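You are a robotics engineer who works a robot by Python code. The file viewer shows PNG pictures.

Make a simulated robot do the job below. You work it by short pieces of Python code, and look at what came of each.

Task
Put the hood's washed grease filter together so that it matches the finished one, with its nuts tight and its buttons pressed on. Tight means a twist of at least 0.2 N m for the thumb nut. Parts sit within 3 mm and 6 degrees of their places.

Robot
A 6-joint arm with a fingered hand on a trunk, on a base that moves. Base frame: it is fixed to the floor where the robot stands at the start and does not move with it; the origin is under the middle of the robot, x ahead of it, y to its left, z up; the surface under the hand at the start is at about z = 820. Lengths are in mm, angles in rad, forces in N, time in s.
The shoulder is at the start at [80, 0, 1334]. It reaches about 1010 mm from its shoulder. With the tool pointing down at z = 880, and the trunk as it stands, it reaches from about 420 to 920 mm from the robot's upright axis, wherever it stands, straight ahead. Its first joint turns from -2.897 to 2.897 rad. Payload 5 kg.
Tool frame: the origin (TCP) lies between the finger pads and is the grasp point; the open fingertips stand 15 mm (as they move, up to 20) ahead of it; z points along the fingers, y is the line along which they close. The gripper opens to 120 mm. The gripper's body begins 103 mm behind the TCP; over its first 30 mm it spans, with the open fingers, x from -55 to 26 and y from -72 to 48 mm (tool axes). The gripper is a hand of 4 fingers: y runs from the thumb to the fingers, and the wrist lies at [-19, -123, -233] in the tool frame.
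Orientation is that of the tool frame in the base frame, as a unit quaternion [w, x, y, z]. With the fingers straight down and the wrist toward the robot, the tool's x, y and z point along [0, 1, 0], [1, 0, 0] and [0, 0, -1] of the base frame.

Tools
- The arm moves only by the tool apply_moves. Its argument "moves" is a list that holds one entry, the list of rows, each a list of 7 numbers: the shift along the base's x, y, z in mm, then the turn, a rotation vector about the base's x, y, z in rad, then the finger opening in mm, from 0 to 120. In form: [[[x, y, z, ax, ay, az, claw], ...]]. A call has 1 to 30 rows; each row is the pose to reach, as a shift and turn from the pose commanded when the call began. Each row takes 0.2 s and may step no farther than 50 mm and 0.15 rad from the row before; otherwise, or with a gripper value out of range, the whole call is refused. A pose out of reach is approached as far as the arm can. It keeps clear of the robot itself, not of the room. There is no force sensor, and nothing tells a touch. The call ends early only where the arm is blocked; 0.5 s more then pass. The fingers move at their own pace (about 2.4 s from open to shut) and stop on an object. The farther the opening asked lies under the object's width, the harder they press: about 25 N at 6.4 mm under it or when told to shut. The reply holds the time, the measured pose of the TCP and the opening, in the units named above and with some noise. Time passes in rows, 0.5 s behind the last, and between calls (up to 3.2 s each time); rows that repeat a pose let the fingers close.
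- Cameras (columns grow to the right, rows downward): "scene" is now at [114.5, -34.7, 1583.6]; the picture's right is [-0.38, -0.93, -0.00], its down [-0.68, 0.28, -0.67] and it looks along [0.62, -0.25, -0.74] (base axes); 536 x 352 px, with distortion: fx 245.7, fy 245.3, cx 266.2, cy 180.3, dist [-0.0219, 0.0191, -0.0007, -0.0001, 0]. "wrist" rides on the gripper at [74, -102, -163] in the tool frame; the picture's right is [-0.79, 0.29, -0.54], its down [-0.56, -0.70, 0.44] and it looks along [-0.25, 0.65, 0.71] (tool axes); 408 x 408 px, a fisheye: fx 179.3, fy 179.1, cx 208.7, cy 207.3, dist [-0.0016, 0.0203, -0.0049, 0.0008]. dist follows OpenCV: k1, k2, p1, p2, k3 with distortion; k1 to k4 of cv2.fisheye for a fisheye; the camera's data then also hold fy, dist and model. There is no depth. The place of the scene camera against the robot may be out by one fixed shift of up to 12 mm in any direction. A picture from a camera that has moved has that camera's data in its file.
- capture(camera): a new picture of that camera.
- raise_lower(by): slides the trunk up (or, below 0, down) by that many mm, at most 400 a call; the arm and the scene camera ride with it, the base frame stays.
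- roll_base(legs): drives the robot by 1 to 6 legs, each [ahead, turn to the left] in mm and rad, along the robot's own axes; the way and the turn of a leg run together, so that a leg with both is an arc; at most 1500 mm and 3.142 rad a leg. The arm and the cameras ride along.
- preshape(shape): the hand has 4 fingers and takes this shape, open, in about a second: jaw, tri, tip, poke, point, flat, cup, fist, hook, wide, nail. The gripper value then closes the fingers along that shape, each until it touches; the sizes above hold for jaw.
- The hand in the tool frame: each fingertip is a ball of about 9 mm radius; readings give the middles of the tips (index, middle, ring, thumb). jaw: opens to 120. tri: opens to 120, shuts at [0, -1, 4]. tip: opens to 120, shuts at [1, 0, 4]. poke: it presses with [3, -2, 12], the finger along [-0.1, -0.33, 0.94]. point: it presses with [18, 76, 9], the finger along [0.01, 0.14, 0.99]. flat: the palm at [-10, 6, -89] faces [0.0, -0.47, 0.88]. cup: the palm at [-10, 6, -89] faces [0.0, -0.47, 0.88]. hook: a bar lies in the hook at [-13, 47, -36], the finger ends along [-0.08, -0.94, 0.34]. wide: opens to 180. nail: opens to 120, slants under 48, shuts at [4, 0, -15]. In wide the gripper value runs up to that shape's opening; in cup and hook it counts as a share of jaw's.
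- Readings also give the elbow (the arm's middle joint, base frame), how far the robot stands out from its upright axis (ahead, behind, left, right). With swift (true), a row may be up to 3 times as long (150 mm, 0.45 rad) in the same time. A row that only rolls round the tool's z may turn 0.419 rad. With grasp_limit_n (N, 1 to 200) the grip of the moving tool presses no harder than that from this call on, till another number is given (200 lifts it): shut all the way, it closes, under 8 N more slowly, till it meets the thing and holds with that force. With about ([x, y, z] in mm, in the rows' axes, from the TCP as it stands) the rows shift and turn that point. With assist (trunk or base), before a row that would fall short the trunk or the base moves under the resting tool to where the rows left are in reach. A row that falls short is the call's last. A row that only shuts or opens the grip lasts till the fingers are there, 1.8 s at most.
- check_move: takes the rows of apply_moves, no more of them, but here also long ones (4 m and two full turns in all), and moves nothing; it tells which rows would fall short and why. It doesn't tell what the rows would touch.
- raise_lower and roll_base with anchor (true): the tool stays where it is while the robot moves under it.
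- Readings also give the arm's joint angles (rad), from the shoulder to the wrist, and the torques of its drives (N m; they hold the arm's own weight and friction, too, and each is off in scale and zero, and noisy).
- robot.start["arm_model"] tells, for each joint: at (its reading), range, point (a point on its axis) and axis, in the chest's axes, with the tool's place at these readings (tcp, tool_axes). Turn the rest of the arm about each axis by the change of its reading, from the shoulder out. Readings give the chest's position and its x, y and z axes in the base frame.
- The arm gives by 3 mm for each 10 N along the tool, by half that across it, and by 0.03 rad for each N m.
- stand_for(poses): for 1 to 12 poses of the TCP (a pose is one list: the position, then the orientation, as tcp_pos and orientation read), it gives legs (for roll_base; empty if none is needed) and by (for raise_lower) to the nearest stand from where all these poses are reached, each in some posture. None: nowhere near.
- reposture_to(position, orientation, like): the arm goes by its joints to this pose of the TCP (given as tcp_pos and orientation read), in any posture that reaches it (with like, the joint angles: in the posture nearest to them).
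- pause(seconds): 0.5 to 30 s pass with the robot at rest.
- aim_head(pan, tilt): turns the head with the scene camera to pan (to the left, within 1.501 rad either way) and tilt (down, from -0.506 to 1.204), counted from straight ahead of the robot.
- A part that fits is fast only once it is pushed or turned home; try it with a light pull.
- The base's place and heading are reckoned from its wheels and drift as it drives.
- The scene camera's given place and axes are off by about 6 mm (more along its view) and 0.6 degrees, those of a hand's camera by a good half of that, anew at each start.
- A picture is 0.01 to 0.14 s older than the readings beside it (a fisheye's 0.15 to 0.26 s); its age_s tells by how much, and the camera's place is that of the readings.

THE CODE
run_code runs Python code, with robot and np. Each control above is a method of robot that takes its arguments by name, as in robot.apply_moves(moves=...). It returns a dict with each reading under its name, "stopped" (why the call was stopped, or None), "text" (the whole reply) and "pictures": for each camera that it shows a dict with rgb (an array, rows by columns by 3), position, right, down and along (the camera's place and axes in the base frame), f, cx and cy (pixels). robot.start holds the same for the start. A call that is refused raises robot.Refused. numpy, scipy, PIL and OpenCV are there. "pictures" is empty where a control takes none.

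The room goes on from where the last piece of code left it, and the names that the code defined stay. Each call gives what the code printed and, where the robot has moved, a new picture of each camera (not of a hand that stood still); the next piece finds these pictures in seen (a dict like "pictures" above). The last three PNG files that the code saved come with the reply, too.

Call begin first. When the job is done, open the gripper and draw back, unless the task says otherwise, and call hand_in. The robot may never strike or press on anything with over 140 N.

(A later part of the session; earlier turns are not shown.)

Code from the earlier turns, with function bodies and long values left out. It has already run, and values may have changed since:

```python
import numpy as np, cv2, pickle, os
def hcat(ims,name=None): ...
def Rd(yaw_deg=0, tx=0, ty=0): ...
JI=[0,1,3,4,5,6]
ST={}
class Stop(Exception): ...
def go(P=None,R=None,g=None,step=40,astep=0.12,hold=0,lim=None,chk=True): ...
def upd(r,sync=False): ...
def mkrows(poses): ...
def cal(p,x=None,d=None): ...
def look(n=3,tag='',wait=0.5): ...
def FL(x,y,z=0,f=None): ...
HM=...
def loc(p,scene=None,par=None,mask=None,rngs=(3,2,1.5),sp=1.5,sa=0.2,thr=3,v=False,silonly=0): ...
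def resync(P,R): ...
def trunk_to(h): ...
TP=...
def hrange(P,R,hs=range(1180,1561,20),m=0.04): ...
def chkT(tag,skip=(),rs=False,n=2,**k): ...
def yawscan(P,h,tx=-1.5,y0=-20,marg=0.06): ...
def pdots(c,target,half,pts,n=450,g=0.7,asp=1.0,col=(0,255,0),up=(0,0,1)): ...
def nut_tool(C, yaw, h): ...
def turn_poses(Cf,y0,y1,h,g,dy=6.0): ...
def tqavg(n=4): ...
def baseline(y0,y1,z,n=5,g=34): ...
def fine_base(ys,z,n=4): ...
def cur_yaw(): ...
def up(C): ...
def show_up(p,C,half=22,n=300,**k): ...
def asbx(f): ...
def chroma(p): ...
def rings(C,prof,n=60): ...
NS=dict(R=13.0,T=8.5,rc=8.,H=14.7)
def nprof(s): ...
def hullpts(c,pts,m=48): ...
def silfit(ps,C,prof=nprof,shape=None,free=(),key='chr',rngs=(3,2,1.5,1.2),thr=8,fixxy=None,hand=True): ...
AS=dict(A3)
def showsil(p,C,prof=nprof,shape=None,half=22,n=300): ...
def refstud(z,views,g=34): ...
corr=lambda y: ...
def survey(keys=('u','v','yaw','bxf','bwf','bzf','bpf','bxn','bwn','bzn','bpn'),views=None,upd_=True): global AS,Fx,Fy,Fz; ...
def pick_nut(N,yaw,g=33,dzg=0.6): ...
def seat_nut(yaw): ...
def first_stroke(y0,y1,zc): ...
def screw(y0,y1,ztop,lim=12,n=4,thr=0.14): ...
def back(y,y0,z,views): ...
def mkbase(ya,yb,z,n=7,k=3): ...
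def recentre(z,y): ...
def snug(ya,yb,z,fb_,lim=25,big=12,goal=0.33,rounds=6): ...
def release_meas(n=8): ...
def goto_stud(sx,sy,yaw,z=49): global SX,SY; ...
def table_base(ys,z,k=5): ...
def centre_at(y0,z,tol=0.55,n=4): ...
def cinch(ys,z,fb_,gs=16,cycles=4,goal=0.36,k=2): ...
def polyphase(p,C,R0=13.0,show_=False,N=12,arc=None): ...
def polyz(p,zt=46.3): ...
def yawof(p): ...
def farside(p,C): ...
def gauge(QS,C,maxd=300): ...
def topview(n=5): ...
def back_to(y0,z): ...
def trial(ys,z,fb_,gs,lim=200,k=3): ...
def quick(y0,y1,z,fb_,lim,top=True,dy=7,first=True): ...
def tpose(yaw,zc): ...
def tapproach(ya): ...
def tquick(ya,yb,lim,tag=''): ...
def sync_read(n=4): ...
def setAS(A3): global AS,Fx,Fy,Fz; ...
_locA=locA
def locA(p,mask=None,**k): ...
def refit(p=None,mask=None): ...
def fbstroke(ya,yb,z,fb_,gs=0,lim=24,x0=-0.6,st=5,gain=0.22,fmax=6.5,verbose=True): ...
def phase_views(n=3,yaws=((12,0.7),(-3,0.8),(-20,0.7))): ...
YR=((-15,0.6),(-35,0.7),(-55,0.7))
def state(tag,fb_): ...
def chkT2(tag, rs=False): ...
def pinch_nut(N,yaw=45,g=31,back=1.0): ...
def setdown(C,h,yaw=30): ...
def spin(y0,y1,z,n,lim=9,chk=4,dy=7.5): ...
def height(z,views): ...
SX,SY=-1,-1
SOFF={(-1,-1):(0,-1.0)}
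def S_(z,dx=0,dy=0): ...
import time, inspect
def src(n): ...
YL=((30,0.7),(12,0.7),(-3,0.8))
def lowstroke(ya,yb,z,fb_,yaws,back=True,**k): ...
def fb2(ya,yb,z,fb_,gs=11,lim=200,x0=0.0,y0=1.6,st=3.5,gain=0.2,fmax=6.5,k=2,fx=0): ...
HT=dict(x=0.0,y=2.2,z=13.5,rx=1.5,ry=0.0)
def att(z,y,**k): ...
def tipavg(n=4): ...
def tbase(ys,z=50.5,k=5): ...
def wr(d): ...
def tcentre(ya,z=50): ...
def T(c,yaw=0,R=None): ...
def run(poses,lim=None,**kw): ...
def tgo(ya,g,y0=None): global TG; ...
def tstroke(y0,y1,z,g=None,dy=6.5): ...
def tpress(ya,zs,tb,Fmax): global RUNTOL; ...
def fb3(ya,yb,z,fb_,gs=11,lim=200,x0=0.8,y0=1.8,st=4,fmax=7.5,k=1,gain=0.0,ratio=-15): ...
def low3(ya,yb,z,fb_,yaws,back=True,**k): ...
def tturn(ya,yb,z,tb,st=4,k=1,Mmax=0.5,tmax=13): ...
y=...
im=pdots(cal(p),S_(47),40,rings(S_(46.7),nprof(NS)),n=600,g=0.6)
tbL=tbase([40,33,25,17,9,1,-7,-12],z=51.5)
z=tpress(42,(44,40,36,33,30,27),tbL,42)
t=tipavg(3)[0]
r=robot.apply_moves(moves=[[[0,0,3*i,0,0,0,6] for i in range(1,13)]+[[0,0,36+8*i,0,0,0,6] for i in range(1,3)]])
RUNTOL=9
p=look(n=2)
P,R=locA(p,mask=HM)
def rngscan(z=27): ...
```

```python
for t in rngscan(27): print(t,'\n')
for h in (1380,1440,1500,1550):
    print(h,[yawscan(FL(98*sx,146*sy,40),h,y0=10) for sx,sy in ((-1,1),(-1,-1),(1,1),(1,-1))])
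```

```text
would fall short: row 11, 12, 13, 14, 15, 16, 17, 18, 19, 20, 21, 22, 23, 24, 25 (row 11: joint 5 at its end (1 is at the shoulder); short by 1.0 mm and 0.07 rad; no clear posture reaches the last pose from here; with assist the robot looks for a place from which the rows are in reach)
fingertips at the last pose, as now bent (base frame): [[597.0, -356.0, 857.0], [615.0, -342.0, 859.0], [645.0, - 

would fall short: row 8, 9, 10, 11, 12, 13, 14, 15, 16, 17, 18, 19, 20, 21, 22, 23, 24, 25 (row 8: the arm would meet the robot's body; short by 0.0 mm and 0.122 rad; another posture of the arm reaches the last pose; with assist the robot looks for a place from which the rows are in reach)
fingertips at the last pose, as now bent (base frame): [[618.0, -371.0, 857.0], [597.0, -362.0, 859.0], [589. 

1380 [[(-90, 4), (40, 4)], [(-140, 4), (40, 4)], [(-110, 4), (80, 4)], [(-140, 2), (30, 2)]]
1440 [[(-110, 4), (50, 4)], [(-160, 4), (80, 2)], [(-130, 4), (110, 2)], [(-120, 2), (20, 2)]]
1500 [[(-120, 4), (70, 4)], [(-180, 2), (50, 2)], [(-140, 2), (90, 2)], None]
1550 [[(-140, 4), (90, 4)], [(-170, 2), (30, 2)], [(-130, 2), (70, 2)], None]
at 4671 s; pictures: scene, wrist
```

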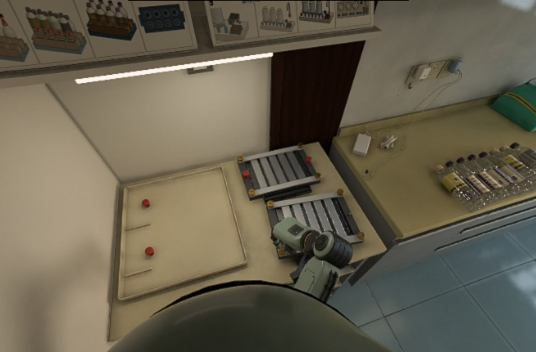

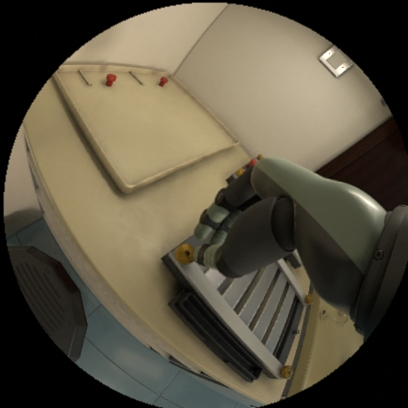

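```python
go(*nut_tool(S_(90),20,HT),step=10); trunk_to(1500)
p=look(n=2); P,R=locA(p,mask=HM); print(P-ST['cP']); resync(P,R); go(*nut_tool(S_(75),20,HT),step=10)
for z in (27,51):
    for t in rngscan(z): print(z,t[:260],'\n')
```

```text
[-0.55 -0.81 -0.81]
27 would fall short: row 15, 16, 17, 18, 19, 20, 21, 22, 23, 24, 25 (row 15: joint 5 at its end (1 is at the shoulder); short by 3.0 mm and 0.105 rad; no clear posture reaches the last pose from here; it does with the tool turned by [-0.419, -0.314, -0.017] rad a 

27 would fall short: row 7, 8, 9, 10, 11, 12, 13, 14, 15, 16, 17, 18, 19, 20, 21, 22, 23, 24, 25 (row 7: the arm would meet the robot's body; short by 0.0 mm and 0.07 rad; another posture of the arm reaches the last pose; with assist the robot looks for a place f 

51 would fall short: row 13, 14, 15, 16, 17, 18, 19, 20, 21, 22, 23, 24, 25 (row 13: joint 5 at its end (1 is at the shoulder); short by 1.0 mm and 0.07 rad; no clear posture reaches the last pose from here; with assist the robot looks for a place from which the  

51 would fall short: row 7, 8, 9, 10, 11, 12, 13, 14, 15, 16, 17, 18, 19, 20, 21, 22, 23, 24, 25 (row 7: the arm would meet the robot's body; short by 0.0 mm and 0.07 rad; another posture of the arm reaches the last pose; with assist the robot looks for a place f
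at 4674 s; pictures: scene, wrist
```

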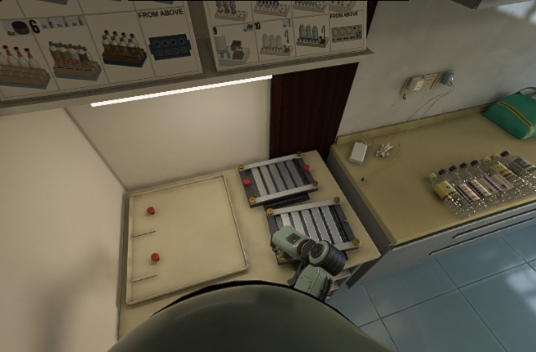

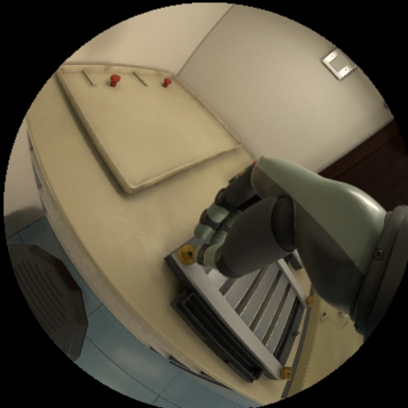

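```python
def topstroke(ya,yb,tb,yaws,Fmax=42,g=6,yc=None,st=8,Mmax=0.7,verbose=False):
    global RUNTOL
    tgo(ya-6 if yc is None else yc,g)
    if yc is None: d=tcentre(ya,50.5)
    else: d=tcentre(yc,50.5); tstroke(yc,ya+4,50.5); tstroke(ya+4,ya,50.5)
    z=tpress(ya,(44,39,34,30,27,25),tb,Fmax)
    y,Ms=tturn(ya,yb,z,tb,st=st,k=1,Mmax=Mmax)
    p=look(n=1); im=pdots(cal(p),S_(47),40,rings(S_(46.7),nprof(NS)),n=400,g=0.6)
    att(52,y,step=3); RUNTOL=9
    ph=phase_views(yaws=yaws); print({k:round(float(AS[k]),2) for k in ['u','v','yaw']}); return im,ph
tgo(30,6); tbL=tbase([62,53,44,35,26,17,8,0],z=51.5)
im,ph=topstroke(62,0,tbL,YL,yc=35); hcat([im],'a.png')
```

```text
baseline rms [0.14 0.08 0.07 0.01 0.01 0.02]
  z 44 [-0.  1.  8.] 0.10 [ 11.  12.   5. -12.  13.   4.  -1. -13.   3.] [ 1.3 -0.3  4.1]
  z 39 [ 0.  1. 20.] 0.03 [ 11.  12.   4. -11.  12.   4.  -1. -13.   3.] [ 1.9 -1.1  8.1]
  z 34 [ 0.  2. 33.] 0.10 [ 11.  12.   5. -11.  12.   4.  -1. -13.   3.] [ 1.8 -1.  13.2]
  z 30 [-1.  7. 39.] -0.13 [ 12.  13.   4. -12.   6.   2.   0.  -8.   2.] [-0.1 -3.  16.7]
press [-2.1  7.6 39. ] M0 0.02
   54 -0.01 [-4.  6. 37.] [ 13.  12.   4. -12.   8.   2.  -2.  -8.   1.] [-1. -3. 16.]
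   46 0.10 [-5.  5. 38.] [ 11.  11.   4. -11.   7.   2.  -4.  -8.   1.] [-1. -1. 15.]
   38 0.24 [-5.  5. 36.] [ 12.  11.   3. -11.   7.   2.  -6.  -9.   1.] [-1.  0. 13.]
   30 0.25 [-2.  5. 34.] [ 12.  11.   3. -12.   8.   2.  -7.  -8.   0.] [-1. -0. 15.]
   22 0.29 [ 0.  2. 32.] [ 12.  11.   3. -12.   8.   2.  -8.  -7.   1.] [ 2. -0. 15.]
   14 0.33 [-1.  2. 33.] [ 11.  10.   3. -12.   8.   2.  -9.  -8.   0.] [ 1.  0. 13.]
   6 0.25 [ 1. -0. 32.] [ 11.  10.   3. -11.   8.   1. -10.  -8.   0.] [ 1. -1. 13.]
   0 0.26 [ 3. -1. 30.] [ 11.   8.   3. -11.   8.   1. -11.  -8.   1.] [ 3. -1. 15.]
   phase 16.4 (0.10) [17.7, 15.3, 17.2]
{'u': 755.02, 'v': -375.57, 'yaw': -6.07}
at 4746 s; pictures: scene, wrist, a.png
```

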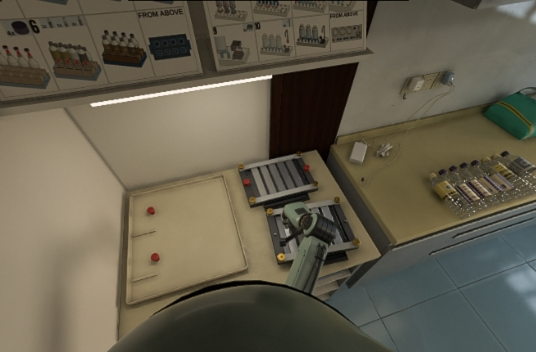

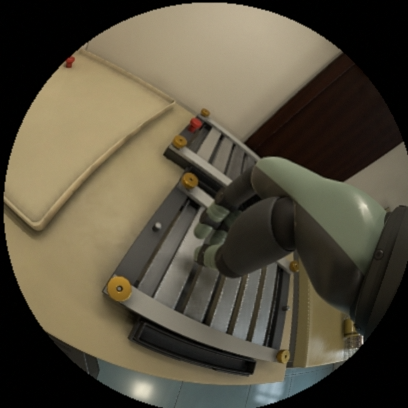

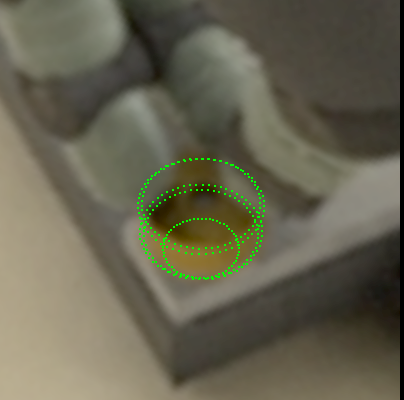

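```python
def thang(t):
    w=ST['P']+ST['R']@t[3]-(S_(47)+TOFF); return np.degrees(np.arctan2(w[1],w[0])),np.hypot(w[0],w[1])
def tturn(ya,yb,z,tb,st=4,k=1,Mmax=0.5,tmax=14,Fz=48,zmin=21):
    F0,M0=wr(tqavg(3)[JI]-tb(ya)); y=ya; Ms=[]; F=F0; a0=thang(tipavg(3)[0])[0]; print('press',F0.round(1),'M0 %.2f'%M0,'z',z)
    while y>yb+0.1:
        z1=max(zmin,z-float(np.clip((Fz-F[2])*0.3,-1,1.2)))
        s=min(st,y-yb); run(turn_poses(lambda yy,ss:S_(z+(z1-z)*ss),y,y-s,HT,TG,6.5)); y-=s; z=z1; a=ST['tq'][JI].copy(); t=ST['tips'].copy(); a1=thang(t)
        if k: a=(a+k*tqavg(k)[JI])/(k+1); t=(t+ST['tips'])/2
        a2=thang(ST['tips']); F,M=wr(a-tb(y)); Ms.append(M)
        print('   %d %.2f'%(y,M),F.round(0),t[[0,1,3]].round(0).ravel(),'turn %.0f r %.0f'%(((a1[0]-a0+180)%360+(a2[0]-a0+180)%360)/2-180,a2[1]))
        if np.linalg.norm(F[:2])>14 or F[2]<0.65*F0[2] or abs(t[3,0])>tmax or abs(t[0,1]-t[1,1])>7 or np.mean(Ms[-2:])>Mmax: print('stop'); break
    return y,Ms
def topstroke(ya,yb,tb,yaws,Fmax=43,g=6,yc=None,st=8,Mmax=0.6,ph=True):
    global RUNTOL,TOFF
    tgo(ya-6 if yc is None else yc,g)
    if yc is None: d=tcentre(ya,50.5)
    else: d=tcentre(yc,50.5); tstroke(yc,ya+4,50.5); tstroke(ya+4,ya,50.5)
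    E=[]
    for i in range(3): upd(robot.pause(seconds=0.5)); E.append(ST['P']-ST['cP'])
    TOFF=np.mean(E,0)
    import io,contextlib
    with contextlib.redirect_stdout(io.StringIO()) as f: z=tpress(ya,(44,39,34,30,27,25),tb,Fmax)
    print(f.getvalue().splitlines()[-1])
    y,Ms=tturn(ya,yb,z,tb,st=st,k=1,Mmax=Mmax)
    p=look(n=1); im=pdots(cal(p),S_(47),40,rings(S_(46.7),nprof(NS)),n=400,g=0.6)
    att(52,y,step=3); RUNTOL=9
    if ph: ph=phase_views(yaws=yaws); print({k:round(float(AS[k]),2) for k in ['u','v','yaw']})
    return im,ph
HT.update(rx=3.0,ry=1.5,y=1.2)
im,ph=topstroke(62,-2,tbL,YL,yc=35); hcat([im],'a.png')
```

```text
z 27 [-3.  3. 46.] -0.18 [ 11.  11.   5. -12.   7.   2.  -0. -10.   1.] [-0.7 -1.7 17.4]
press [-3.2  3.5 47.4] M0 -0.11 z 27
   54 0.04 [-6.  6. 44.] [ 12.  12.   4. -12.   7.   2.  -3.  -9.   0.] turn 4 r 13
   46 0.20 [-7.  6. 46.] [ 12.  10.   4. -12.   8.   1.  -5.  -8.   1.] turn 3 r 14
   38 0.21 [-6.  6. 47.] [ 12.   9.   4. -12.   8.   1.  -7.  -8.   1.] turn 4 r 14
   30 0.37 [-8.  8. 47.] [ 12.   9.   3. -12.   8.   1.  -9.  -8.  -0.] turn -4 r 13
   22 0.25 [-10.   7.  48.] [ 12.   8.   3. -12.   8.   1.  -9.  -8.   0.] turn -7 r 14
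   14 0.32 [-9.  9. 47.] [ 12.   8.   3. -12.   8.   1. -10.  -8.  -0.] turn -8 r 14
   6 0.27 [-9.  8. 47.] [ 12.   8.   3. -12.   8.   1. -10.  -8.  -0.] turn -16 r 14
   -2 0.38 [-8.  9. 49.] [ 12.   8.   3. -12.   8.  -0. -11.  -8.   0.] turn -23 r 15
   phase 24.7 (0.09) [25.0, 26.1, 22.8]
{'u': 755.02, 'v': -375.57, 'yaw': -6.07}
at 4789 s; pictures: scene, wrist, a.png
```

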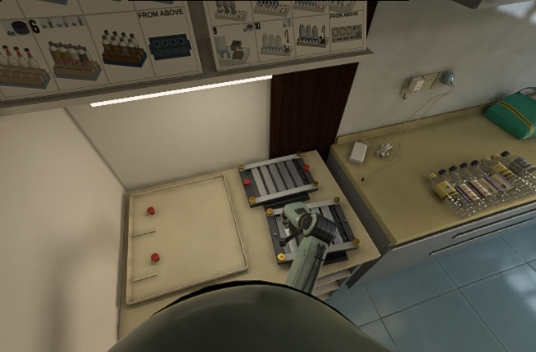

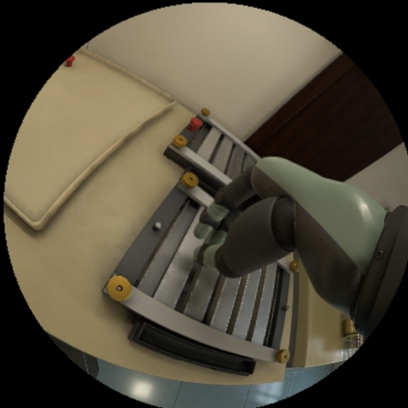

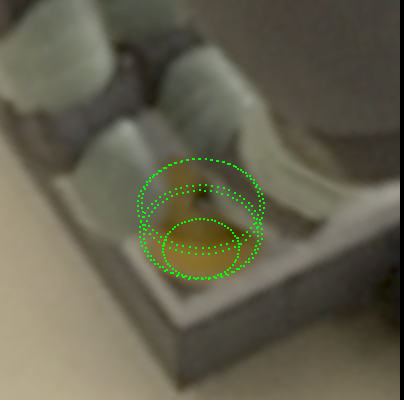

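```python
ims=[]
for i in range(2):
    im,ph=topstroke(63,-2,tbL,YL,yc=35); ims.append(im)
hcat(ims,'a.png')
```

```text
z 27 [-1. -0. 48.] 0.31 [ 11.  12.   6. -12.  12.   4.   0. -13.   3.] [ 0.2  0.7 19.4]
press [-0.7 -0.7 49.6] M0 0.31 z 27
   55 0.31 [-2. -1. 47.] [ 11.  12.   6. -10.  12.   4.  -2. -13.   3.] turn -5 r 16
   47 0.42 [-1. -2. 49.] [ 11.  12.   6. -11.  12.   5.  -0. -13.   2.] turn -12 r 14
   39 0.19 [ 1.  1. 45.] [ 11.  12.   6. -11.  13.   6.   2. -12.   3.] turn -27 r 14
   31 -0.06 [-2.  3. 45.] [ 10.  10.   4. -11.  14.   6.  -1. -11.   2.] turn -28 r 13
   23 0.07 [-4.  2. 48.] [ 11.   9.   4. -11.  14.   7.  -4. -11.   1.] turn -27 r 14
   15 0.20 [-5.  3. 46.] [ 11.   9.   5. -11.  15.   6.  -5. -11.   1.] turn -35 r 14
   7 0.37 [-5.  3. 47.] [ 11.   8.   3. -11.  14.   6.  -8. -12.   1.] turn -31 r 15
   -1 0.32 [-6.  4. 45.] [ 11.   8.   3. -11.  14.   6.  -8. -11.   1.] turn -36 r 13
   -2 0.27 [-5.  4. 47.] [ 11.   8.   3. -11.  14.   6.  -9. -10.   1.] turn -30 r 13
   phase 23.0 (0.09) [22.2, 23.0, 25.5]
{'u': 755.02, 'v': -375.57, 'yaw': -6.07}
  z 27 [-1. -2. 49.] 0.15 [ 11.  12.   5. -10.  12.   4.  -1. -13.   3.] [ 0.6 -0.5 20.6]
press [-1.   0.1 48.5] M0 0.04 z 27
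   55 0.11 [-5.  3. 46.] [ 12.  11.   4. -12.   8.   3.  -2.  -9.   3.] turn -3 r 14
   47 0.25 [-4.  5. 46.] [ 11.  10.   4. -12.   8.   3.  -5.  -9.   1.] turn -1 r 15
   39 0.29 [-6.  6. 47.] [ 12.  10.   4. -12.   8.   3.  -6.  -9.   1.] turn -2 r 14
   31 0.28 [-6.  5. 46.] [ 12.   9.   4. -12.   8.   1.  -8.  -8.   1.] turn -8 r 13
   23 0.35 [-4.  4. 46.] [ 11.   9.   4. -12.   6.   1.  -9.  -9.   1.] turn -5 r 15
   15 0.27 [-2.  2. 47.] [ 11.   9.   3. -12.   6.   1. -10.  -8.   1.] turn -7 r 15
   7 0.29 [-3.  1. 46.] [ 11.   9.   3. -12.   6.   1. -11.  -9.  -0.] turn -7 r 15
   -1 0.28 [-0. -1. 45.] [ 10.   8.   3. -11.   7.   1. -12.  -9.  -1.] turn -12 r 15
   -2 0.28 [-0. -0. 48.] [ 10.   8.   3. -11.   7.   1. -12.  -8.   0.] turn -14 r 14
   phase 23.9 (0.11) [24.5, 25.4, 21.6]
{'u': 755.02, 'v': -375.57, 'yaw': -6.07}
at 4877 s; pictures: scene, wrist, a.png
```

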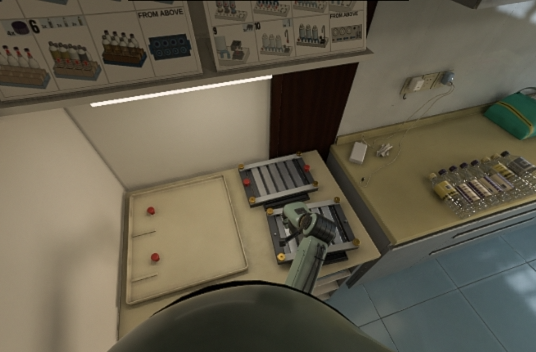

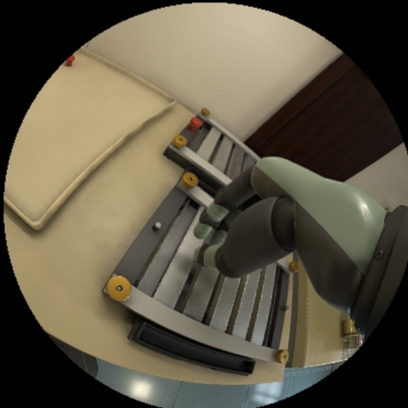

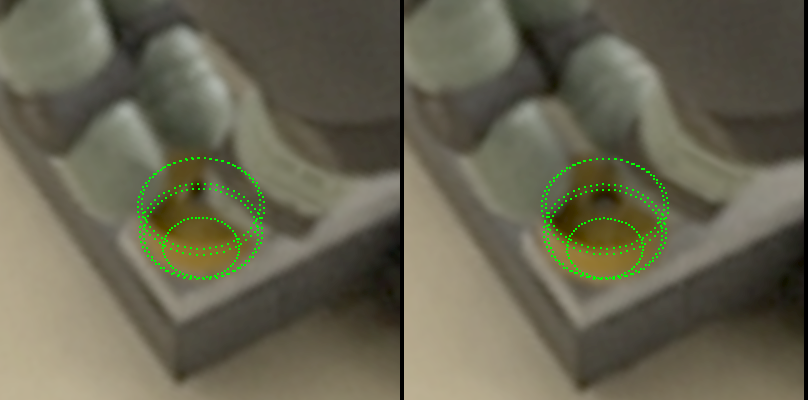

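```python
def tstud(sx,sy,yaw):
    global SX,SY
    go(ST['cP']*[1,1,0]+[0,0,max(ST['cP'][2],915)],step=12); SX,SY=sx,sy
    go(*nut_tool(S_(80),yaw,HT),step=35,astep=0.14); p=look(n=2)
    try: P,R=locA(p,mask=HM)
    except Stop: refit(p); P,R=locA(p,mask=HM)
    print('arrive',P-ST['cP']); resync(P,R)
tstud(-1,-1,0)
for z in (27,51):
    for t in rngscan(z): print(z,t[:200],'\n')
ph=phase_views(yaws=YR)
YR2=((-10,0.9),(-35,1.0),(-60,1.0),(-85,0.9))
ph=phase_views(yaws=YR2)
print(SOFF)
```

```text
arrive [ 0.02  0.6  -1.13]
27 would fall short: row 13, 14, 15, 16, 17, 18, 19, 20, 21, 22, 23, 24, 25 (row 13: the arm is stretched; short by 1.0 mm and 0.07 rad; no clear posture reaches the last pose from here; with assist the  

27 every row is in reach
fingertips at the last pose, as now bent (base frame): [[523.0, -651.0, 859.0], [506.0, -635.0, 860.0], [507.0, -605.0, 929.0], [531.0, -624.0, 859.0]] 

51 would fall short: row 15, 16, 17, 18, 19, 20, 21, 22, 23, 24, 25 (row 15: the arm is stretched; short by 1.0 mm and 0.087 rad; no clear posture reaches the last pose from here; with assist the robot l 

51 every row is in reach
fingertips at the last pose, as now bent (base frame): [[523.0, -651.0, 883.0], [506.0, -635.0, 884.0], [507.0, -605.0, 953.0], [531.0, -624.0, 883.0]] 

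   phase 24.5 (0.07) [26.4, 24.1, 23.2]
   phase 20.0 (0.08) [20.8, 19.7, 18.0, 21.7]
{(-1, -1): (0, -1.0)}
at 4893 s; pictures: scene, wrist
```

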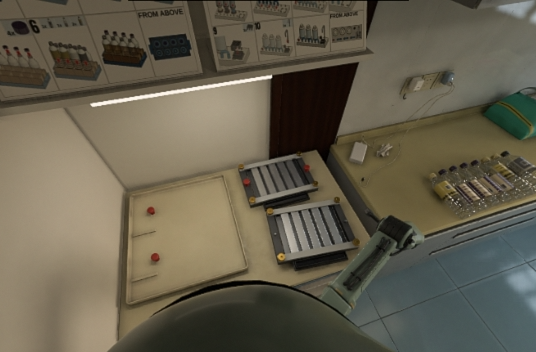

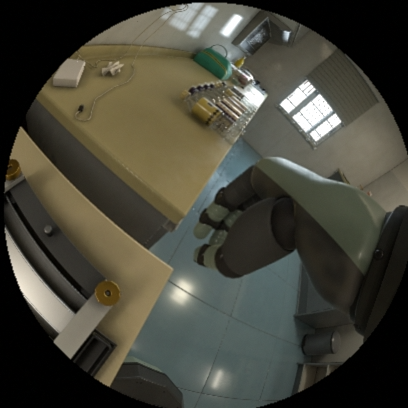

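```python
YR2=((-10,0.9),(-35,1.0),(-60,0.9))
tgo(0,6); tbR=tbase([15,3,-9,-21,-33,-45,-57,-65],z=51.5)
im,ph=topstroke(15,-60,tbR,YR2,yc=5); hcat([im],'a.png')
```

```text
baseline rms [0.06 0.13 0.06 0.02 0.04 0.02]
  z 25 [-6.  2. 46.] 0.11 [ 11.  13.   6. -11.  13.   3.   0. -13.   4.] [ 0.6  1.1 22.3]
press [-6.1  0.7 45.7] M0 0.17 z 25
   7 -0.03 [-5.  1. 44.] [ 11.  11.   6. -12.   8.   2.  -2. -13.   3.] turn 1 r 12
   -1 0.05 [-6.  6. 42.] [ 12.  11.   4. -12.   7.   2.  -4. -10.   1.] turn -1 r 12
   -9 0.17 [-8.  6. 46.] [ 12.   8.   4. -12.   6.   2.  -6.  -9.   1.] turn 1 r 11
   -17 0.23 [-9.  5. 47.] [ 12.   8.   4. -12.   7.   1.  -8.  -8.   0.] turn -1 r 12
   -25 0.26 [-6.  7. 45.] [ 12.   8.   4. -12.   7.   0.  -9.  -8.   0.] turn -4 r 12
   -33 0.33 [-3.  3. 45.] [ 12.   8.   4. -12.   7.   0. -10.  -9.   0.] turn 5 r 14
   -41 0.44 [-4.  2. 41.] [ 12.   7.   2. -12.   7.   0. -12.  -9.  -0.] turn -2 r 14
   -49 0.24 [ 0.  0. 41.] [ 11.   8.   3. -12.   6.   1. -12.  -9.  -0.] turn -2 r 13
   -57 0.26 [ 2. -4. 40.] [ 11.   7.   3. -12.   6.   1. -12.  -9.  -0.] turn -6 r 13
   -60 0.40 [ 2. -3. 39.] [ 11.   7.   2. -12.   7.   2. -13.  -9.   0.] turn -6 r 14
   phase 20.5 (0.09) [22.5, 19.0, 20.6]
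{'u': 755.02, 'v': -375.57, 'yaw': -6.07}
at 4979 s; pictures: scene, wrist, a.png
```

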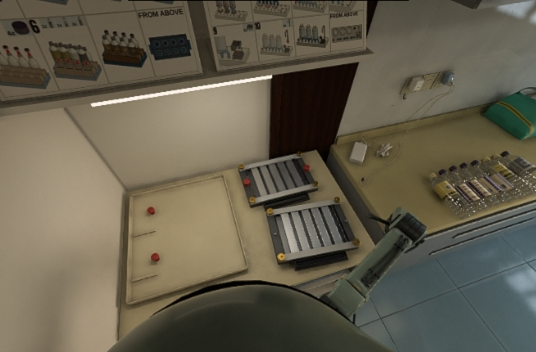

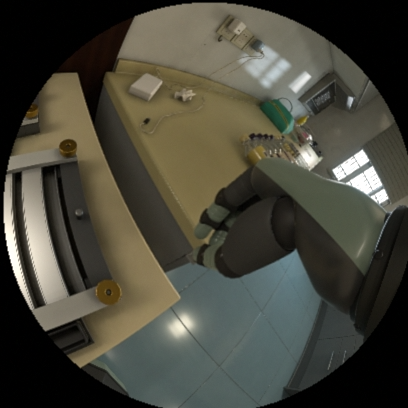

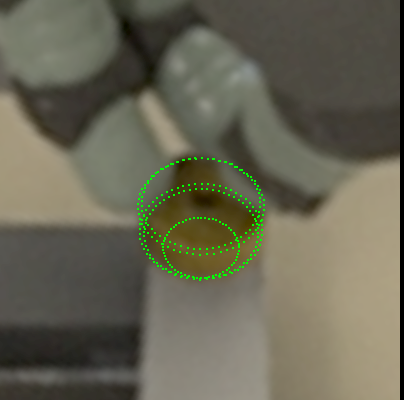

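```python
tstud(1,1,10)
for z in (25,):
    for t in rngscan(z): print(z,t[:160],'\n')
YF=((12,0.7),(-3,0.8),(-20,0.7))
ph=phase_views(yaws=YF)
tgo(10,6); tbFL=tbase([30,18,6,-6,-18,-30,-42],z=51.5)
im,ph=topstroke(30,-40,tbFL,YF,yc=10); hcat([im],'a.png')
```

```text
arrive [0.04 2.35 1.05]
25 would fall short: row 18, 19, 20, 21, 22, 23, 24, 25 (row 18: the arm is stretched; short by 2.0 mm and 0.087 rad; the last pose is in reach with the trunk move 

25 every row is in reach
fingertips at the last pose, as now bent (base frame): [[802.0, -434.0, 855.0], [783.0, -421.0, 855.0], [779.0, -391.0, 926.0], [806.0, -4 

   phase 1.5 (0.11) [1.3, 1.3, 1.9]
baseline rms [0.11 0.07 0.06 0.02 0.04 0.01]
  z 25 [-4.  5. 42.] 0.07 [ 10.  12.   4. -12.   9.   3.  -0.  -9.   2.] [-0.6 -1.4 21.7]
press [-3.5  6.  42.2] M0 0.04 z 25
   22 0.14 [-5.  7. 44.] [ 12.  10.   4. -12.   8.   3.  -2.  -9.   2.] turn -3 r 11
   14 0.24 [-4.  7. 46.] [ 12.  11.   4. -12.   9.   2.  -2.  -9.   2.] turn -7 r 12
   6 0.19 [-4.  9. 46.] [ 12.  10.   4. -12.   6.   2.  -5.  -9.   1.] turn -6 r 11
   -2 0.10 [-4.  6. 47.] [ 11.  10.   5. -12.   7.   2.  -6.  -9.   2.] turn -3 r 10
   -10 0.25 [-1.  6. 47.] [ 10.  10.   3. -10.   8.   2.  -6.  -9.   2.] turn -16 r 11
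   -18 0.38 [ 1.  4. 45.] [ 11.   9.   4. -10.   8.   2.  -8.  -8.   1.] turn -1 r 11
   -26 0.29 [ 1.  1. 44.] [ 11.   7.   2. -12.   7.   2. -10.  -9.   1.] turn -0 r 11
   -34 0.50 [ 1. -0. 45.] [ 11.   7.   2. -12.   8.   1. -12. -10.   1.] turn -8 r 12
   -40 0.59 [ 3. -3. 43.] [ 11.   8.   3. -12.   8.   1. -13.  -8.  -0.] turn -4 r 12
  doubtful fix 1187 [-0.5  3.1  0.5 -0.2  0.  -0. ] support 0.91
refit: support 0.81 {'u': 0.38, 'v': -2.64, 'yaw': -0.02}
   phase 29.4 (0.11) [28.2, 28.8, 1.3]
{'u': 755.4, 'v': -378.21, 'yaw': -6.09}
at 5065 s; pictures: scene, wrist, a.png
```

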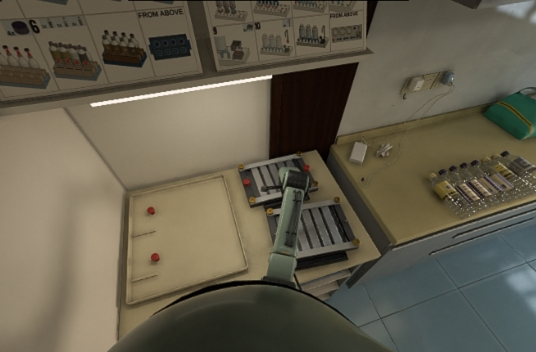

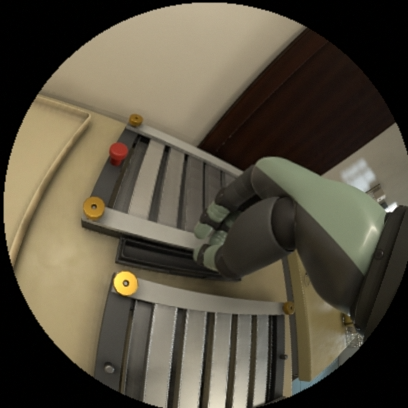

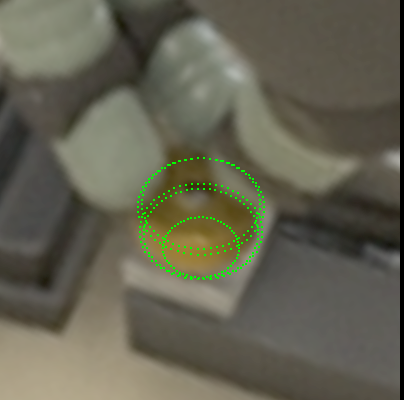

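```python
go(FL(20,0,110),Rd(-20,-1.5),step=35); trunk_to(1400)
tstud(1,-1,-15)
for z in (25,):
    for t in rngscan(z): print(z,t[:160],'\n')
ph=phase_views(yaws=YR)
```

```text
arrive [-0.47 -3.43  0.07]
25 would fall short: row 11, 12, 13, 14, 15, 16, 17, 18, 19, 20, 21, 22, 23, 24, 25 (row 11: the arm is stretched; short by 1.0 mm and 0.07 rad; no clear posture r 

25 every row is in reach
fingertips at the last pose, as now bent (base frame): [[705.0, -711.0, 855.0], [693.0, -692.0, 856.0], [702.0, -662.0, 926.0], [721.0, -6 

   phase 26.0 (0.07) [24.0, 0.4, 23.9]
at 5076 s; pictures: scene, wrist
```

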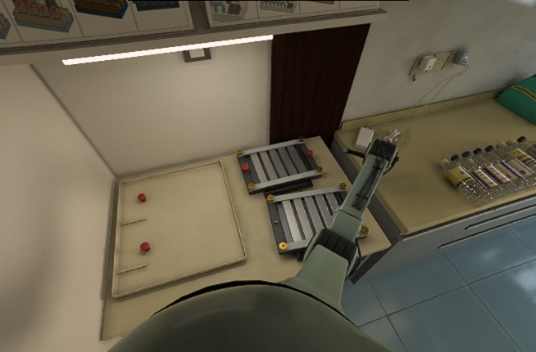

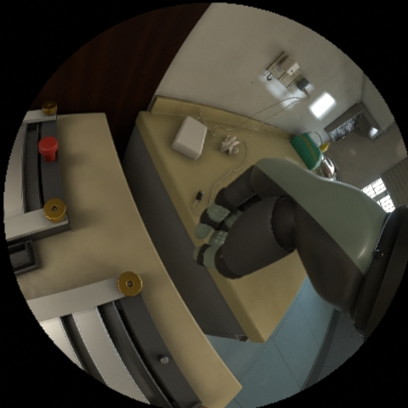

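```python
tgo(-5,6); tbFR=tbase([5,-7,-19,-31,-43,-55,-65],z=51.5)
im,ph=topstroke(5,-65,tbFR,YR,yc=-10); hcat([im],'a.png')
```

```text
baseline rms [0.15 0.04 0.08 0.03 0.03 0.02]
  z 25 [-4.  5. 38.] 0.13 [ 12.  12.   5. -11.  12.   4.   0. -13.   3.] [ 1.4  2.  21.9]
press [-4.9  5.  39.2] M0 0.04 z 25
   -3 -0.09 [-2.  4. 37.] [ 12.   8.   4. -12.   7.   2.  -1. -12.   2.] turn 5 r 14
   -11 0.13 [-3.  3. 38.] [ 11.   8.   4. -12.  10.   3.  -3. -12.   2.] turn 7 r 14
   -19 0.17 [-2.  4. 38.] [ 12.   8.   4. -11.   9.   3.  -5. -11.   2.] turn 4 r 13
   -27 0.32 [-1.  3. 39.] [ 11.   8.   4. -11.  11.   3.  -7. -10.   2.] turn 5 r 13
   -35 0.32 [-0.  1. 38.] [ 11.   7.   3. -11.   9.   2.  -8. -12.   1.] turn 5 r 14
   -43 0.38 [ 1. -1. 35.] [ 11.   6.   4. -11.   9.   2. -11. -11.   2.] turn 1 r 15
   -51 0.48 [ 3. -2. 35.] [ 11.   7.   3. -12.   9.   2. -11. -11.   1.] turn -0 r 14
   -59 0.51 [ 4. -4. 35.] [ 11.   7.   4. -11.   9.   2. -12. -10.   1.] turn 4 r 15
   -65 0.50 [ 5. -6. 35.] [ 11.   7.   4. -11.   8.   1. -12. -10.   0.] turn 1 r 15
   phase 25.4 (0.07) [24.6, 17.0, 26.7]
{'u': 755.4, 'v': -378.21, 'yaw': -6.09}
at 5154 s; pictures: scene, wrist, a.png
```

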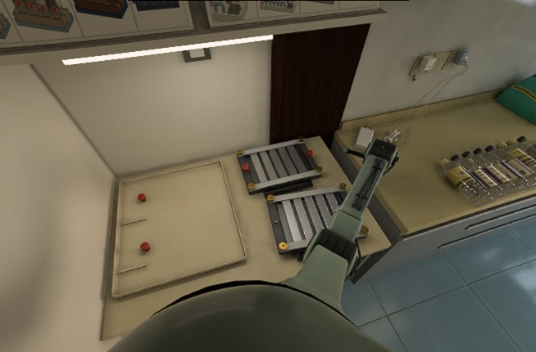

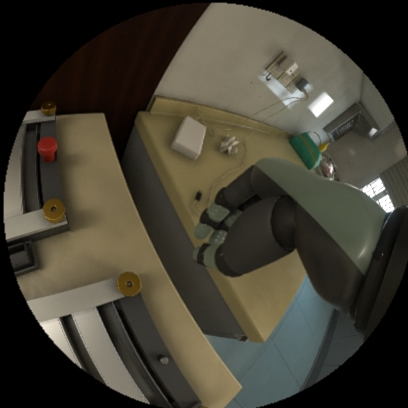

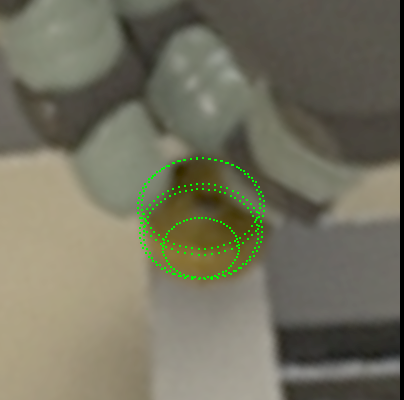

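```python
go(FL(20,0,110),Rd(0,-1.5),step=35); trunk_to(1500)
tstud(-1,1,20)
refit(); 
ph=phase_views(yaws=YL)
ims=[]
HT.update(rx=3.0,ry=2.0,y=0.8,x=0.3)
for i in range(2):
    im,ph=topstroke(63,-2,tbL,YL,yc=35,Fmax=46); ims.append(im)
hcat(ims,'a.png')
```

```text
doubtful fix 1200 [-0.5 -2.6  0.3  0.2  0.  -0.3] support 0.90
refit: support 0.85 {'u': 1.57, 'v': 2.4, 'yaw': 0.44}
arrive [ 0.56  0.94 -1.27]
refit: support 0.83 {'u': -1.76, 'v': -1.1, 'yaw': -0.53}
   phase 23.6 (0.10) [23.9, 24.2, 22.4]
  z 25 [-4.  5. 52.] -0.08 [ 12.  11.   5. -12.   7.   2.  -1.  -9.   2.] [-0.7  0.1 20. ]
press [-4.2  5.1 52.6] M0 -0.04 z 25
   55 0.03 [-6.  4. 47.] [ 11.  10.   3. -12.   8.   2.  -3.  -9.   2.] turn -6 r 11
   47 0.17 [-8.  5. 48.] [ 11.  10.   3. -12.   8.   2.  -6.  -8.   2.] turn -2 r 11
   39 0.28 [-7.  5. 47.] [ 11.  10.   3. -11.   8.   2.  -6.  -9.   1.] turn -3 r 11
   31 0.25 [-4.  3. 45.] [ 11.  10.   3. -11.   8.   2.  -6. -10.   2.] turn -10 r 12
   23 0.28 [-6.  3. 48.] [ 10.   8.   4. -11.   8.   2.  -9.  -9.   1.] turn -9 r 13
   15 0.28 [-4.  1. 47.] [ 10.   8.   4. -11.   8.   2. -10.  -9.   1.] turn -4 r 13
   7 0.24 [-3.  1. 46.] [ 11.   8.   4. -12.   8.   2. -10.  -9.   1.] turn -10 r 13
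   -1 0.32 [-0. -0. 46.] [ 11.   8.   2. -12.   8.   2. -12.  -9.   1.] turn -11 r 13
   -2 0.36 [-0. -1. 46.] [ 11.   8.   3. -12.   8.   1. -12.  -9.   1.] turn -11 r 13
   phase 21.8 (0.10) [21.1, 22.4, 21.9]
{'u': 755.2, 'v': -376.91, 'yaw': -6.18}
  z 25 [-2.  3. 50.] -0.14 [ 10.  10.   4. -12.   7.   2.  -2. -10.   2.] [ 0.2  0.5 20. ]
press [-2.8  2.8 49.7] M0 -0.15 z 25
   55 -0.00 [-5.  5. 50.] [ 11.  10.   4. -12.   7.   2.  -3.  -9.   1.] turn -0 r 12
   47 0.05 [-8.  5. 47.] [ 12.  10.   3. -12.   7.   2.  -6.  -9.   1.] turn 0 r 13
   39 0.25 [-9.  7. 45.] [ 12.   9.   4. -12.   8.   2.  -6.  -9.   1.] turn -2 r 12
   31 0.33 [-7.  6. 47.] [ 12.   9.   4. -12.   8.   2.  -9.  -8.   1.] turn -4 r 13
   23 0.28 [-6.  5. 44.] [ 12.   9.   3. -11.   8.   1. -10.  -8.  -0.] turn -2 r 12
   15 0.32 [-7.  4. 46.] [ 12.   8.   3. -12.   8.   1. -11.  -8.   1.] turn -7 r 14
   7 0.31 [-5.  4. 47.] [ 11.   9.   3. -12.   8.   1. -12.  -8.   0.] turn -7 r 14
   -1 0.19 [-1.  2. 47.] [ 11.   9.   2. -12.   8.   1. -12.  -8.   0.] turn -12 r 14
   -2 0.30 [-3.  2. 48.] [ 11.   9.   2. -12.   8.   1. -12.  -8.   0.] turn -12 r 14
   phase 21.3 (0.09) [22.7, 21.0, 20.3]
{'u': 755.2, 'v': -376.91, 'yaw': -6.18}
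at 5257 s; pictures: scene, wrist, a.png
```

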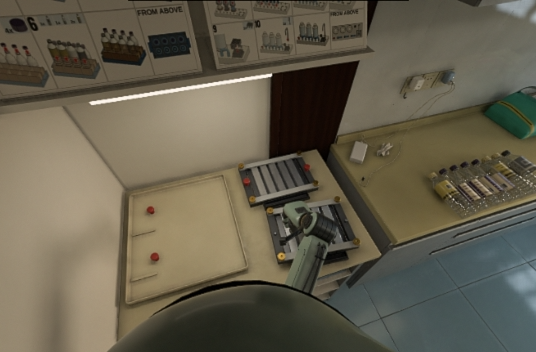

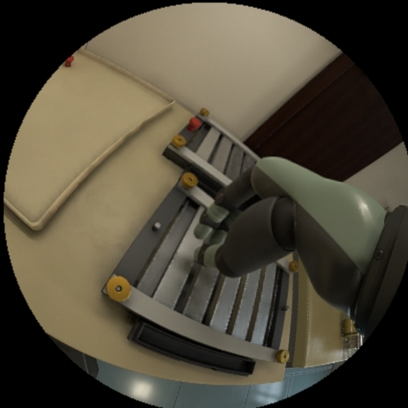

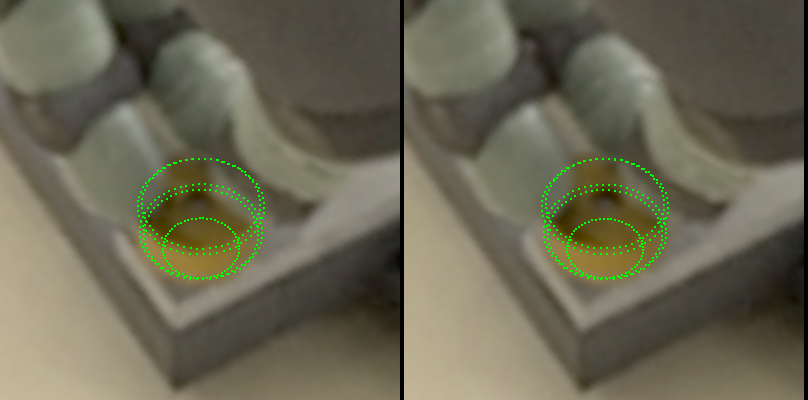

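```python
go(FL(-20,150,130),Rd(20,-1.5),g=45,step=30); trunk_to(1420)
upd(robot.preshape(shape='tip')); ST['g']=120
go(g=45,hold=2)
B1=np.array([818,218.5,857.]); B2=np.array([1029.5,228,857.])
for P,yw in [(B1+[0,0,70],30),(B1+[30,-60,60],10),(B1+[60,0,60],45),(B1+[0,0,0.6],30),(B2+[0,0,0.6],30),(B2+[0,0,70],30)]: print(P,yw,hrange(P,Rd(yw,-1.5)))
print(TP); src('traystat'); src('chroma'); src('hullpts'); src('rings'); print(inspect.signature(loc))
```

```text
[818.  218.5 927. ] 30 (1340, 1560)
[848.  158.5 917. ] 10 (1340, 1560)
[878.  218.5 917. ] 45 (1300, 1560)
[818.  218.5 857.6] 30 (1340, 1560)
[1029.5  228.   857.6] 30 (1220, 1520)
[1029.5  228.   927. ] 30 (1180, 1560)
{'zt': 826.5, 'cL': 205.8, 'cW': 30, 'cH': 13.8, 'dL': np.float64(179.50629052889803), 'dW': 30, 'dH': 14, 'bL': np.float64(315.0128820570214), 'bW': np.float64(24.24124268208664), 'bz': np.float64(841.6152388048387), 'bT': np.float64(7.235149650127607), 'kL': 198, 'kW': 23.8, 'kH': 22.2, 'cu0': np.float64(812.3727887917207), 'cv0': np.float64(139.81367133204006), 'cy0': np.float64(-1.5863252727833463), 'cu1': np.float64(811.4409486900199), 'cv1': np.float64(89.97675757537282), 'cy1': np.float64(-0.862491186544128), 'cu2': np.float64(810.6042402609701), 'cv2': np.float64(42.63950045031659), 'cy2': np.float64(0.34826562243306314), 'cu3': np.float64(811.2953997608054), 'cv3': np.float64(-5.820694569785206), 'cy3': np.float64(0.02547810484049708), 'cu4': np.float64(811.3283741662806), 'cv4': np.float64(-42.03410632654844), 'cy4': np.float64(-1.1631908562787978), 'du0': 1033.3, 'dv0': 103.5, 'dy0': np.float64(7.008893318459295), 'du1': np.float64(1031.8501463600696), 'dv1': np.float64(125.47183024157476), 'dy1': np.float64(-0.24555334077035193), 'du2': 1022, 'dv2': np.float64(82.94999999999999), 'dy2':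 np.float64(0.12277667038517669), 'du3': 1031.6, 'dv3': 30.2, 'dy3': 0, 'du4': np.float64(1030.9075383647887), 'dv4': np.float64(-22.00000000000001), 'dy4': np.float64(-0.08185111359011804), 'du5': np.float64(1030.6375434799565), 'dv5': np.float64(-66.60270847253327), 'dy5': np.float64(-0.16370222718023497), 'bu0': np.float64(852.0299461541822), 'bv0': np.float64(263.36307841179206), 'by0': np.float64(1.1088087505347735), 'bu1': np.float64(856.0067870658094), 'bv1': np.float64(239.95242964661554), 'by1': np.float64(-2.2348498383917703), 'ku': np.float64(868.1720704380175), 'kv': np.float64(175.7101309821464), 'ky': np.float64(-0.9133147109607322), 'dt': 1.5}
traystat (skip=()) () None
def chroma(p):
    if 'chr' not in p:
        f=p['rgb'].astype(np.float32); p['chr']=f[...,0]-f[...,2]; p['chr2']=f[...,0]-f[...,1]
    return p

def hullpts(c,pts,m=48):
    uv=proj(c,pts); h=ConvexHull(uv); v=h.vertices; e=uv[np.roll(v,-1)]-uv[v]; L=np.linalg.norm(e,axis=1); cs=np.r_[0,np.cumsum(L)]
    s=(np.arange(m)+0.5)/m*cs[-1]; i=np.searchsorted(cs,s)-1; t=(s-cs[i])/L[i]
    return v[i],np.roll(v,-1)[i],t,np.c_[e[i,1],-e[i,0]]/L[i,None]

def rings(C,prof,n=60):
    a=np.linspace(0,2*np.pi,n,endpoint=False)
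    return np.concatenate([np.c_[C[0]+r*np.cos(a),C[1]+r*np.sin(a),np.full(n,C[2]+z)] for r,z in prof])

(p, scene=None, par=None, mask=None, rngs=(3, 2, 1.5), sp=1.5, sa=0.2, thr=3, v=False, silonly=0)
at 5263 s; pictures: scene, wrist
```

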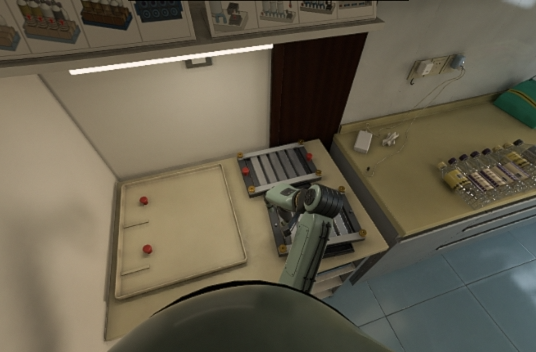

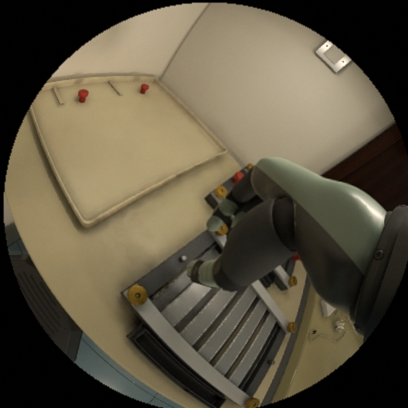

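```python
QB=[]
for P,yw in [(B1+[-20,-170,50],20),(B1+[40,-90,55],10),(B1+[90,-10,60],35),(B1+[0,0,70],30),(B1+[110,-60,55],0)]:
    go(P,Rd(yw,-1.5),step=35); p=chkT('v',(),n=3); QB.append(p)
BS=dict(R=14.,T=10.,rc=8.,H=30.)
def bprof(s): return [(s['R']-1,0),(s['R'],-1),(s['R'],-s['T']+1),(s['R']-1,-s['T']),(s['rc'],-s['H'])]
hcat([pdots(cal(p),B1-[0,0,14],32,rings(B1,bprof(BS),36),n=310,g=0.7) for p in QB],'a.png')
```

```text
Traceback (most recent call last):
  File "code281", line 3, in <module>
    go(P,Rd(yw,-1.5),step=35); p=chkT('v',(),n=3); QB.append(p)
                                 ~~~~^^^^^^^^^^^^
  File "code39", line 7, in loc
    _,_,D=fit(scene or framebx,par or FP,[],[p],rngs=rngs,silonly=silonly,thr=thr,sep=1.6,sp=sp,sa=sa,verbose=v,masks=[HM if mask is None else mask],store=True)
          ~~~^^^^^^^^^^^^^^^^^^^^^^^^^^^^^^^^^^^^^^^^^^^^^^^^^^^^^^^^^^^^^^^^^^^^^^^^^^^^^^^^^^^^^^^^^^^^^^^^^^^^^^^^^^^^^^^^^^^^^^^^^^^^^^^^^^^^^^^^^^^^^^^^^^^
  File "code191", line 5, in <lambda>
    return lambda y:np.polyval(co,y)
                    ~~~~~~~~~~^^^^^^
TypeError: unsupported operand type(s) for *: 'int' and 'dict'
at 5266 s; pictures: scene, wrist
```

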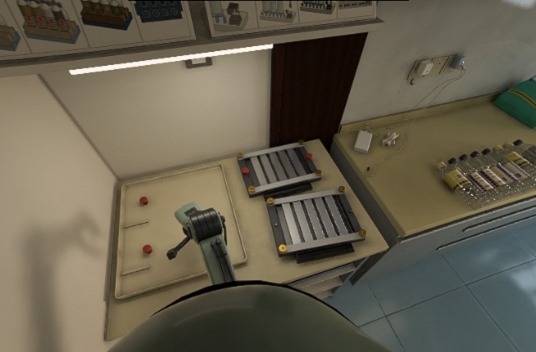

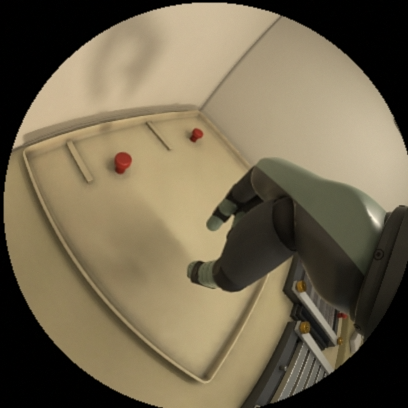

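```python
def fb(f): return asbx(AS)
QB=[]
for P,yw in [(B1+[-20,-170,50],20),(B1+[40,-90,55],10),(B1+[90,-10,60],35),(B1+[0,0,70],30),(B1+[110,-60,55],0)]:
    go(P,Rd(yw,-1.5),step=35); p=chkT('v',(),n=3); QB.append(p)
BS=dict(R=14.,T=10.,rc=8.,H=30.)
def bprof(s): return [(s['R']-1,0),(s['R'],-1),(s['R'],-s['T']+1),(s['R']-1,-s['T']),(s['rc'],-s['H'])]
hcat([pdots(cal(p),B1-[0,0,14],32,rings(B1,bprof(BS),36),n=310,g=0.7) for p in QB],'a.png')
```

```text
v 1219 at [797.7   49.48 906.55] vis-cmd [-0.3   0.98 -0.45] [-0.06 -0.07 -0.51] tq [10.78  8.49] gap 43.2
v 1220 at [858.34 129.72 911.56] vis-cmd [ 0.34  1.22 -0.44] [-0.01 -0.16  0.07] tq [14.8   9.67] gap 43.6
v 1221 at [909.96 207.64 915.79] vis-cmd [ 1.96 -0.86 -1.21] [-0.06 -0.19 -0.27] tq [20.77  8.18] gap 43.6
v 1222 at [818.44 218.62 927.47] vis-cmd [0.44 0.12 0.47] [ 0.09 -0.   -0.29] tq [16.06  8.48] gap 43.6
v 1223 at [929.05 158.39 913.46] vis-cmd [ 1.05 -0.11  1.46] [-0.33 -0.03 -0.22] tq [19.81  8.92] gap 43.6
at 5274 s; pictures: scene, wrist, a.png
```

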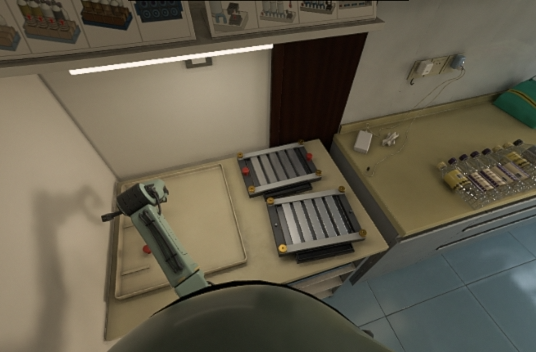

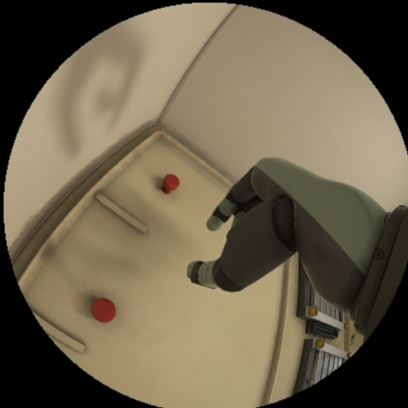

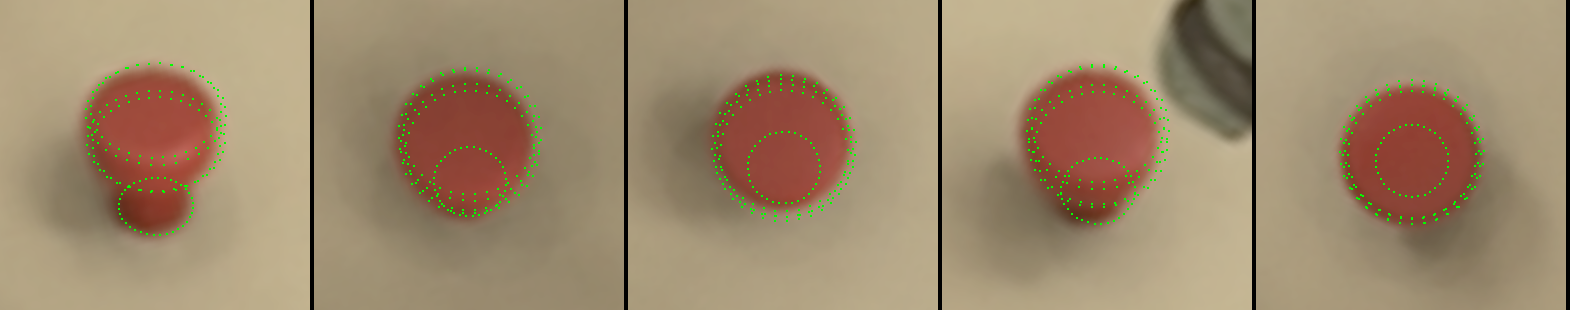

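```python
def bprof(s): return [(s['R']-s['ch'],0),(s['R'],-s['ch']),(s['R'],-s['T']),(s['r2'],-s['T2']),(s['rc'],-s['H'])]
BS=dict(R=14.,ch=1.0,T=7.,r2=9.5,T2=16.,rc=8.3,H=30.)
go(B1+[0,-230,35],Rd(40,-1.5),step=35); p=chkT('v',(),n=4); QB.append(p)
go(B1+[100,-240,35],Rd(40,-1.5),step=35); p=chkT('v',(),n=4); QB.append(p)
X,s,res,n=silfit(QB,B1,prof=bprof,shape=BS,free=('R','T','rc','H'),key='chr2',rngs=(4,3,2,1.5,1.2)); print(X,s,res,n)
hcat([pdots(cal(p),B1-[0,0,14],26,rings(X,bprof(s),24),n=500,g=0.7) for p in (QB[0],QB[-2],QB[-1])],'a.png')
```

```text
v 1224 at [818.19 -10.73 890.77] vis-cmd [ 0.19  0.77 -1.23] [ 0.15 -0.1  -0.21] tq [12.74  7.87] gap 43.6
v 1225 at [918.44 -21.39 890.88] vis-cmd [ 0.44  0.11 -1.12] [ 0.24 -0.23 -0.12] tq [18.91  9.02] gap 43.6
[818.29 219.31 854.55] {'R': np.float64(13.539402379674133), 'ch': 1.0, 'T': np.float64(3.3777313773533164), 'r2': 9.5, 'T2': 16.0, 'rc': np.float64(6.793646532356185), 'H': np.float64(29.265772777161043)} 0.25933237761515654 325
at 5278 s; pictures: scene, wrist, a.png
```

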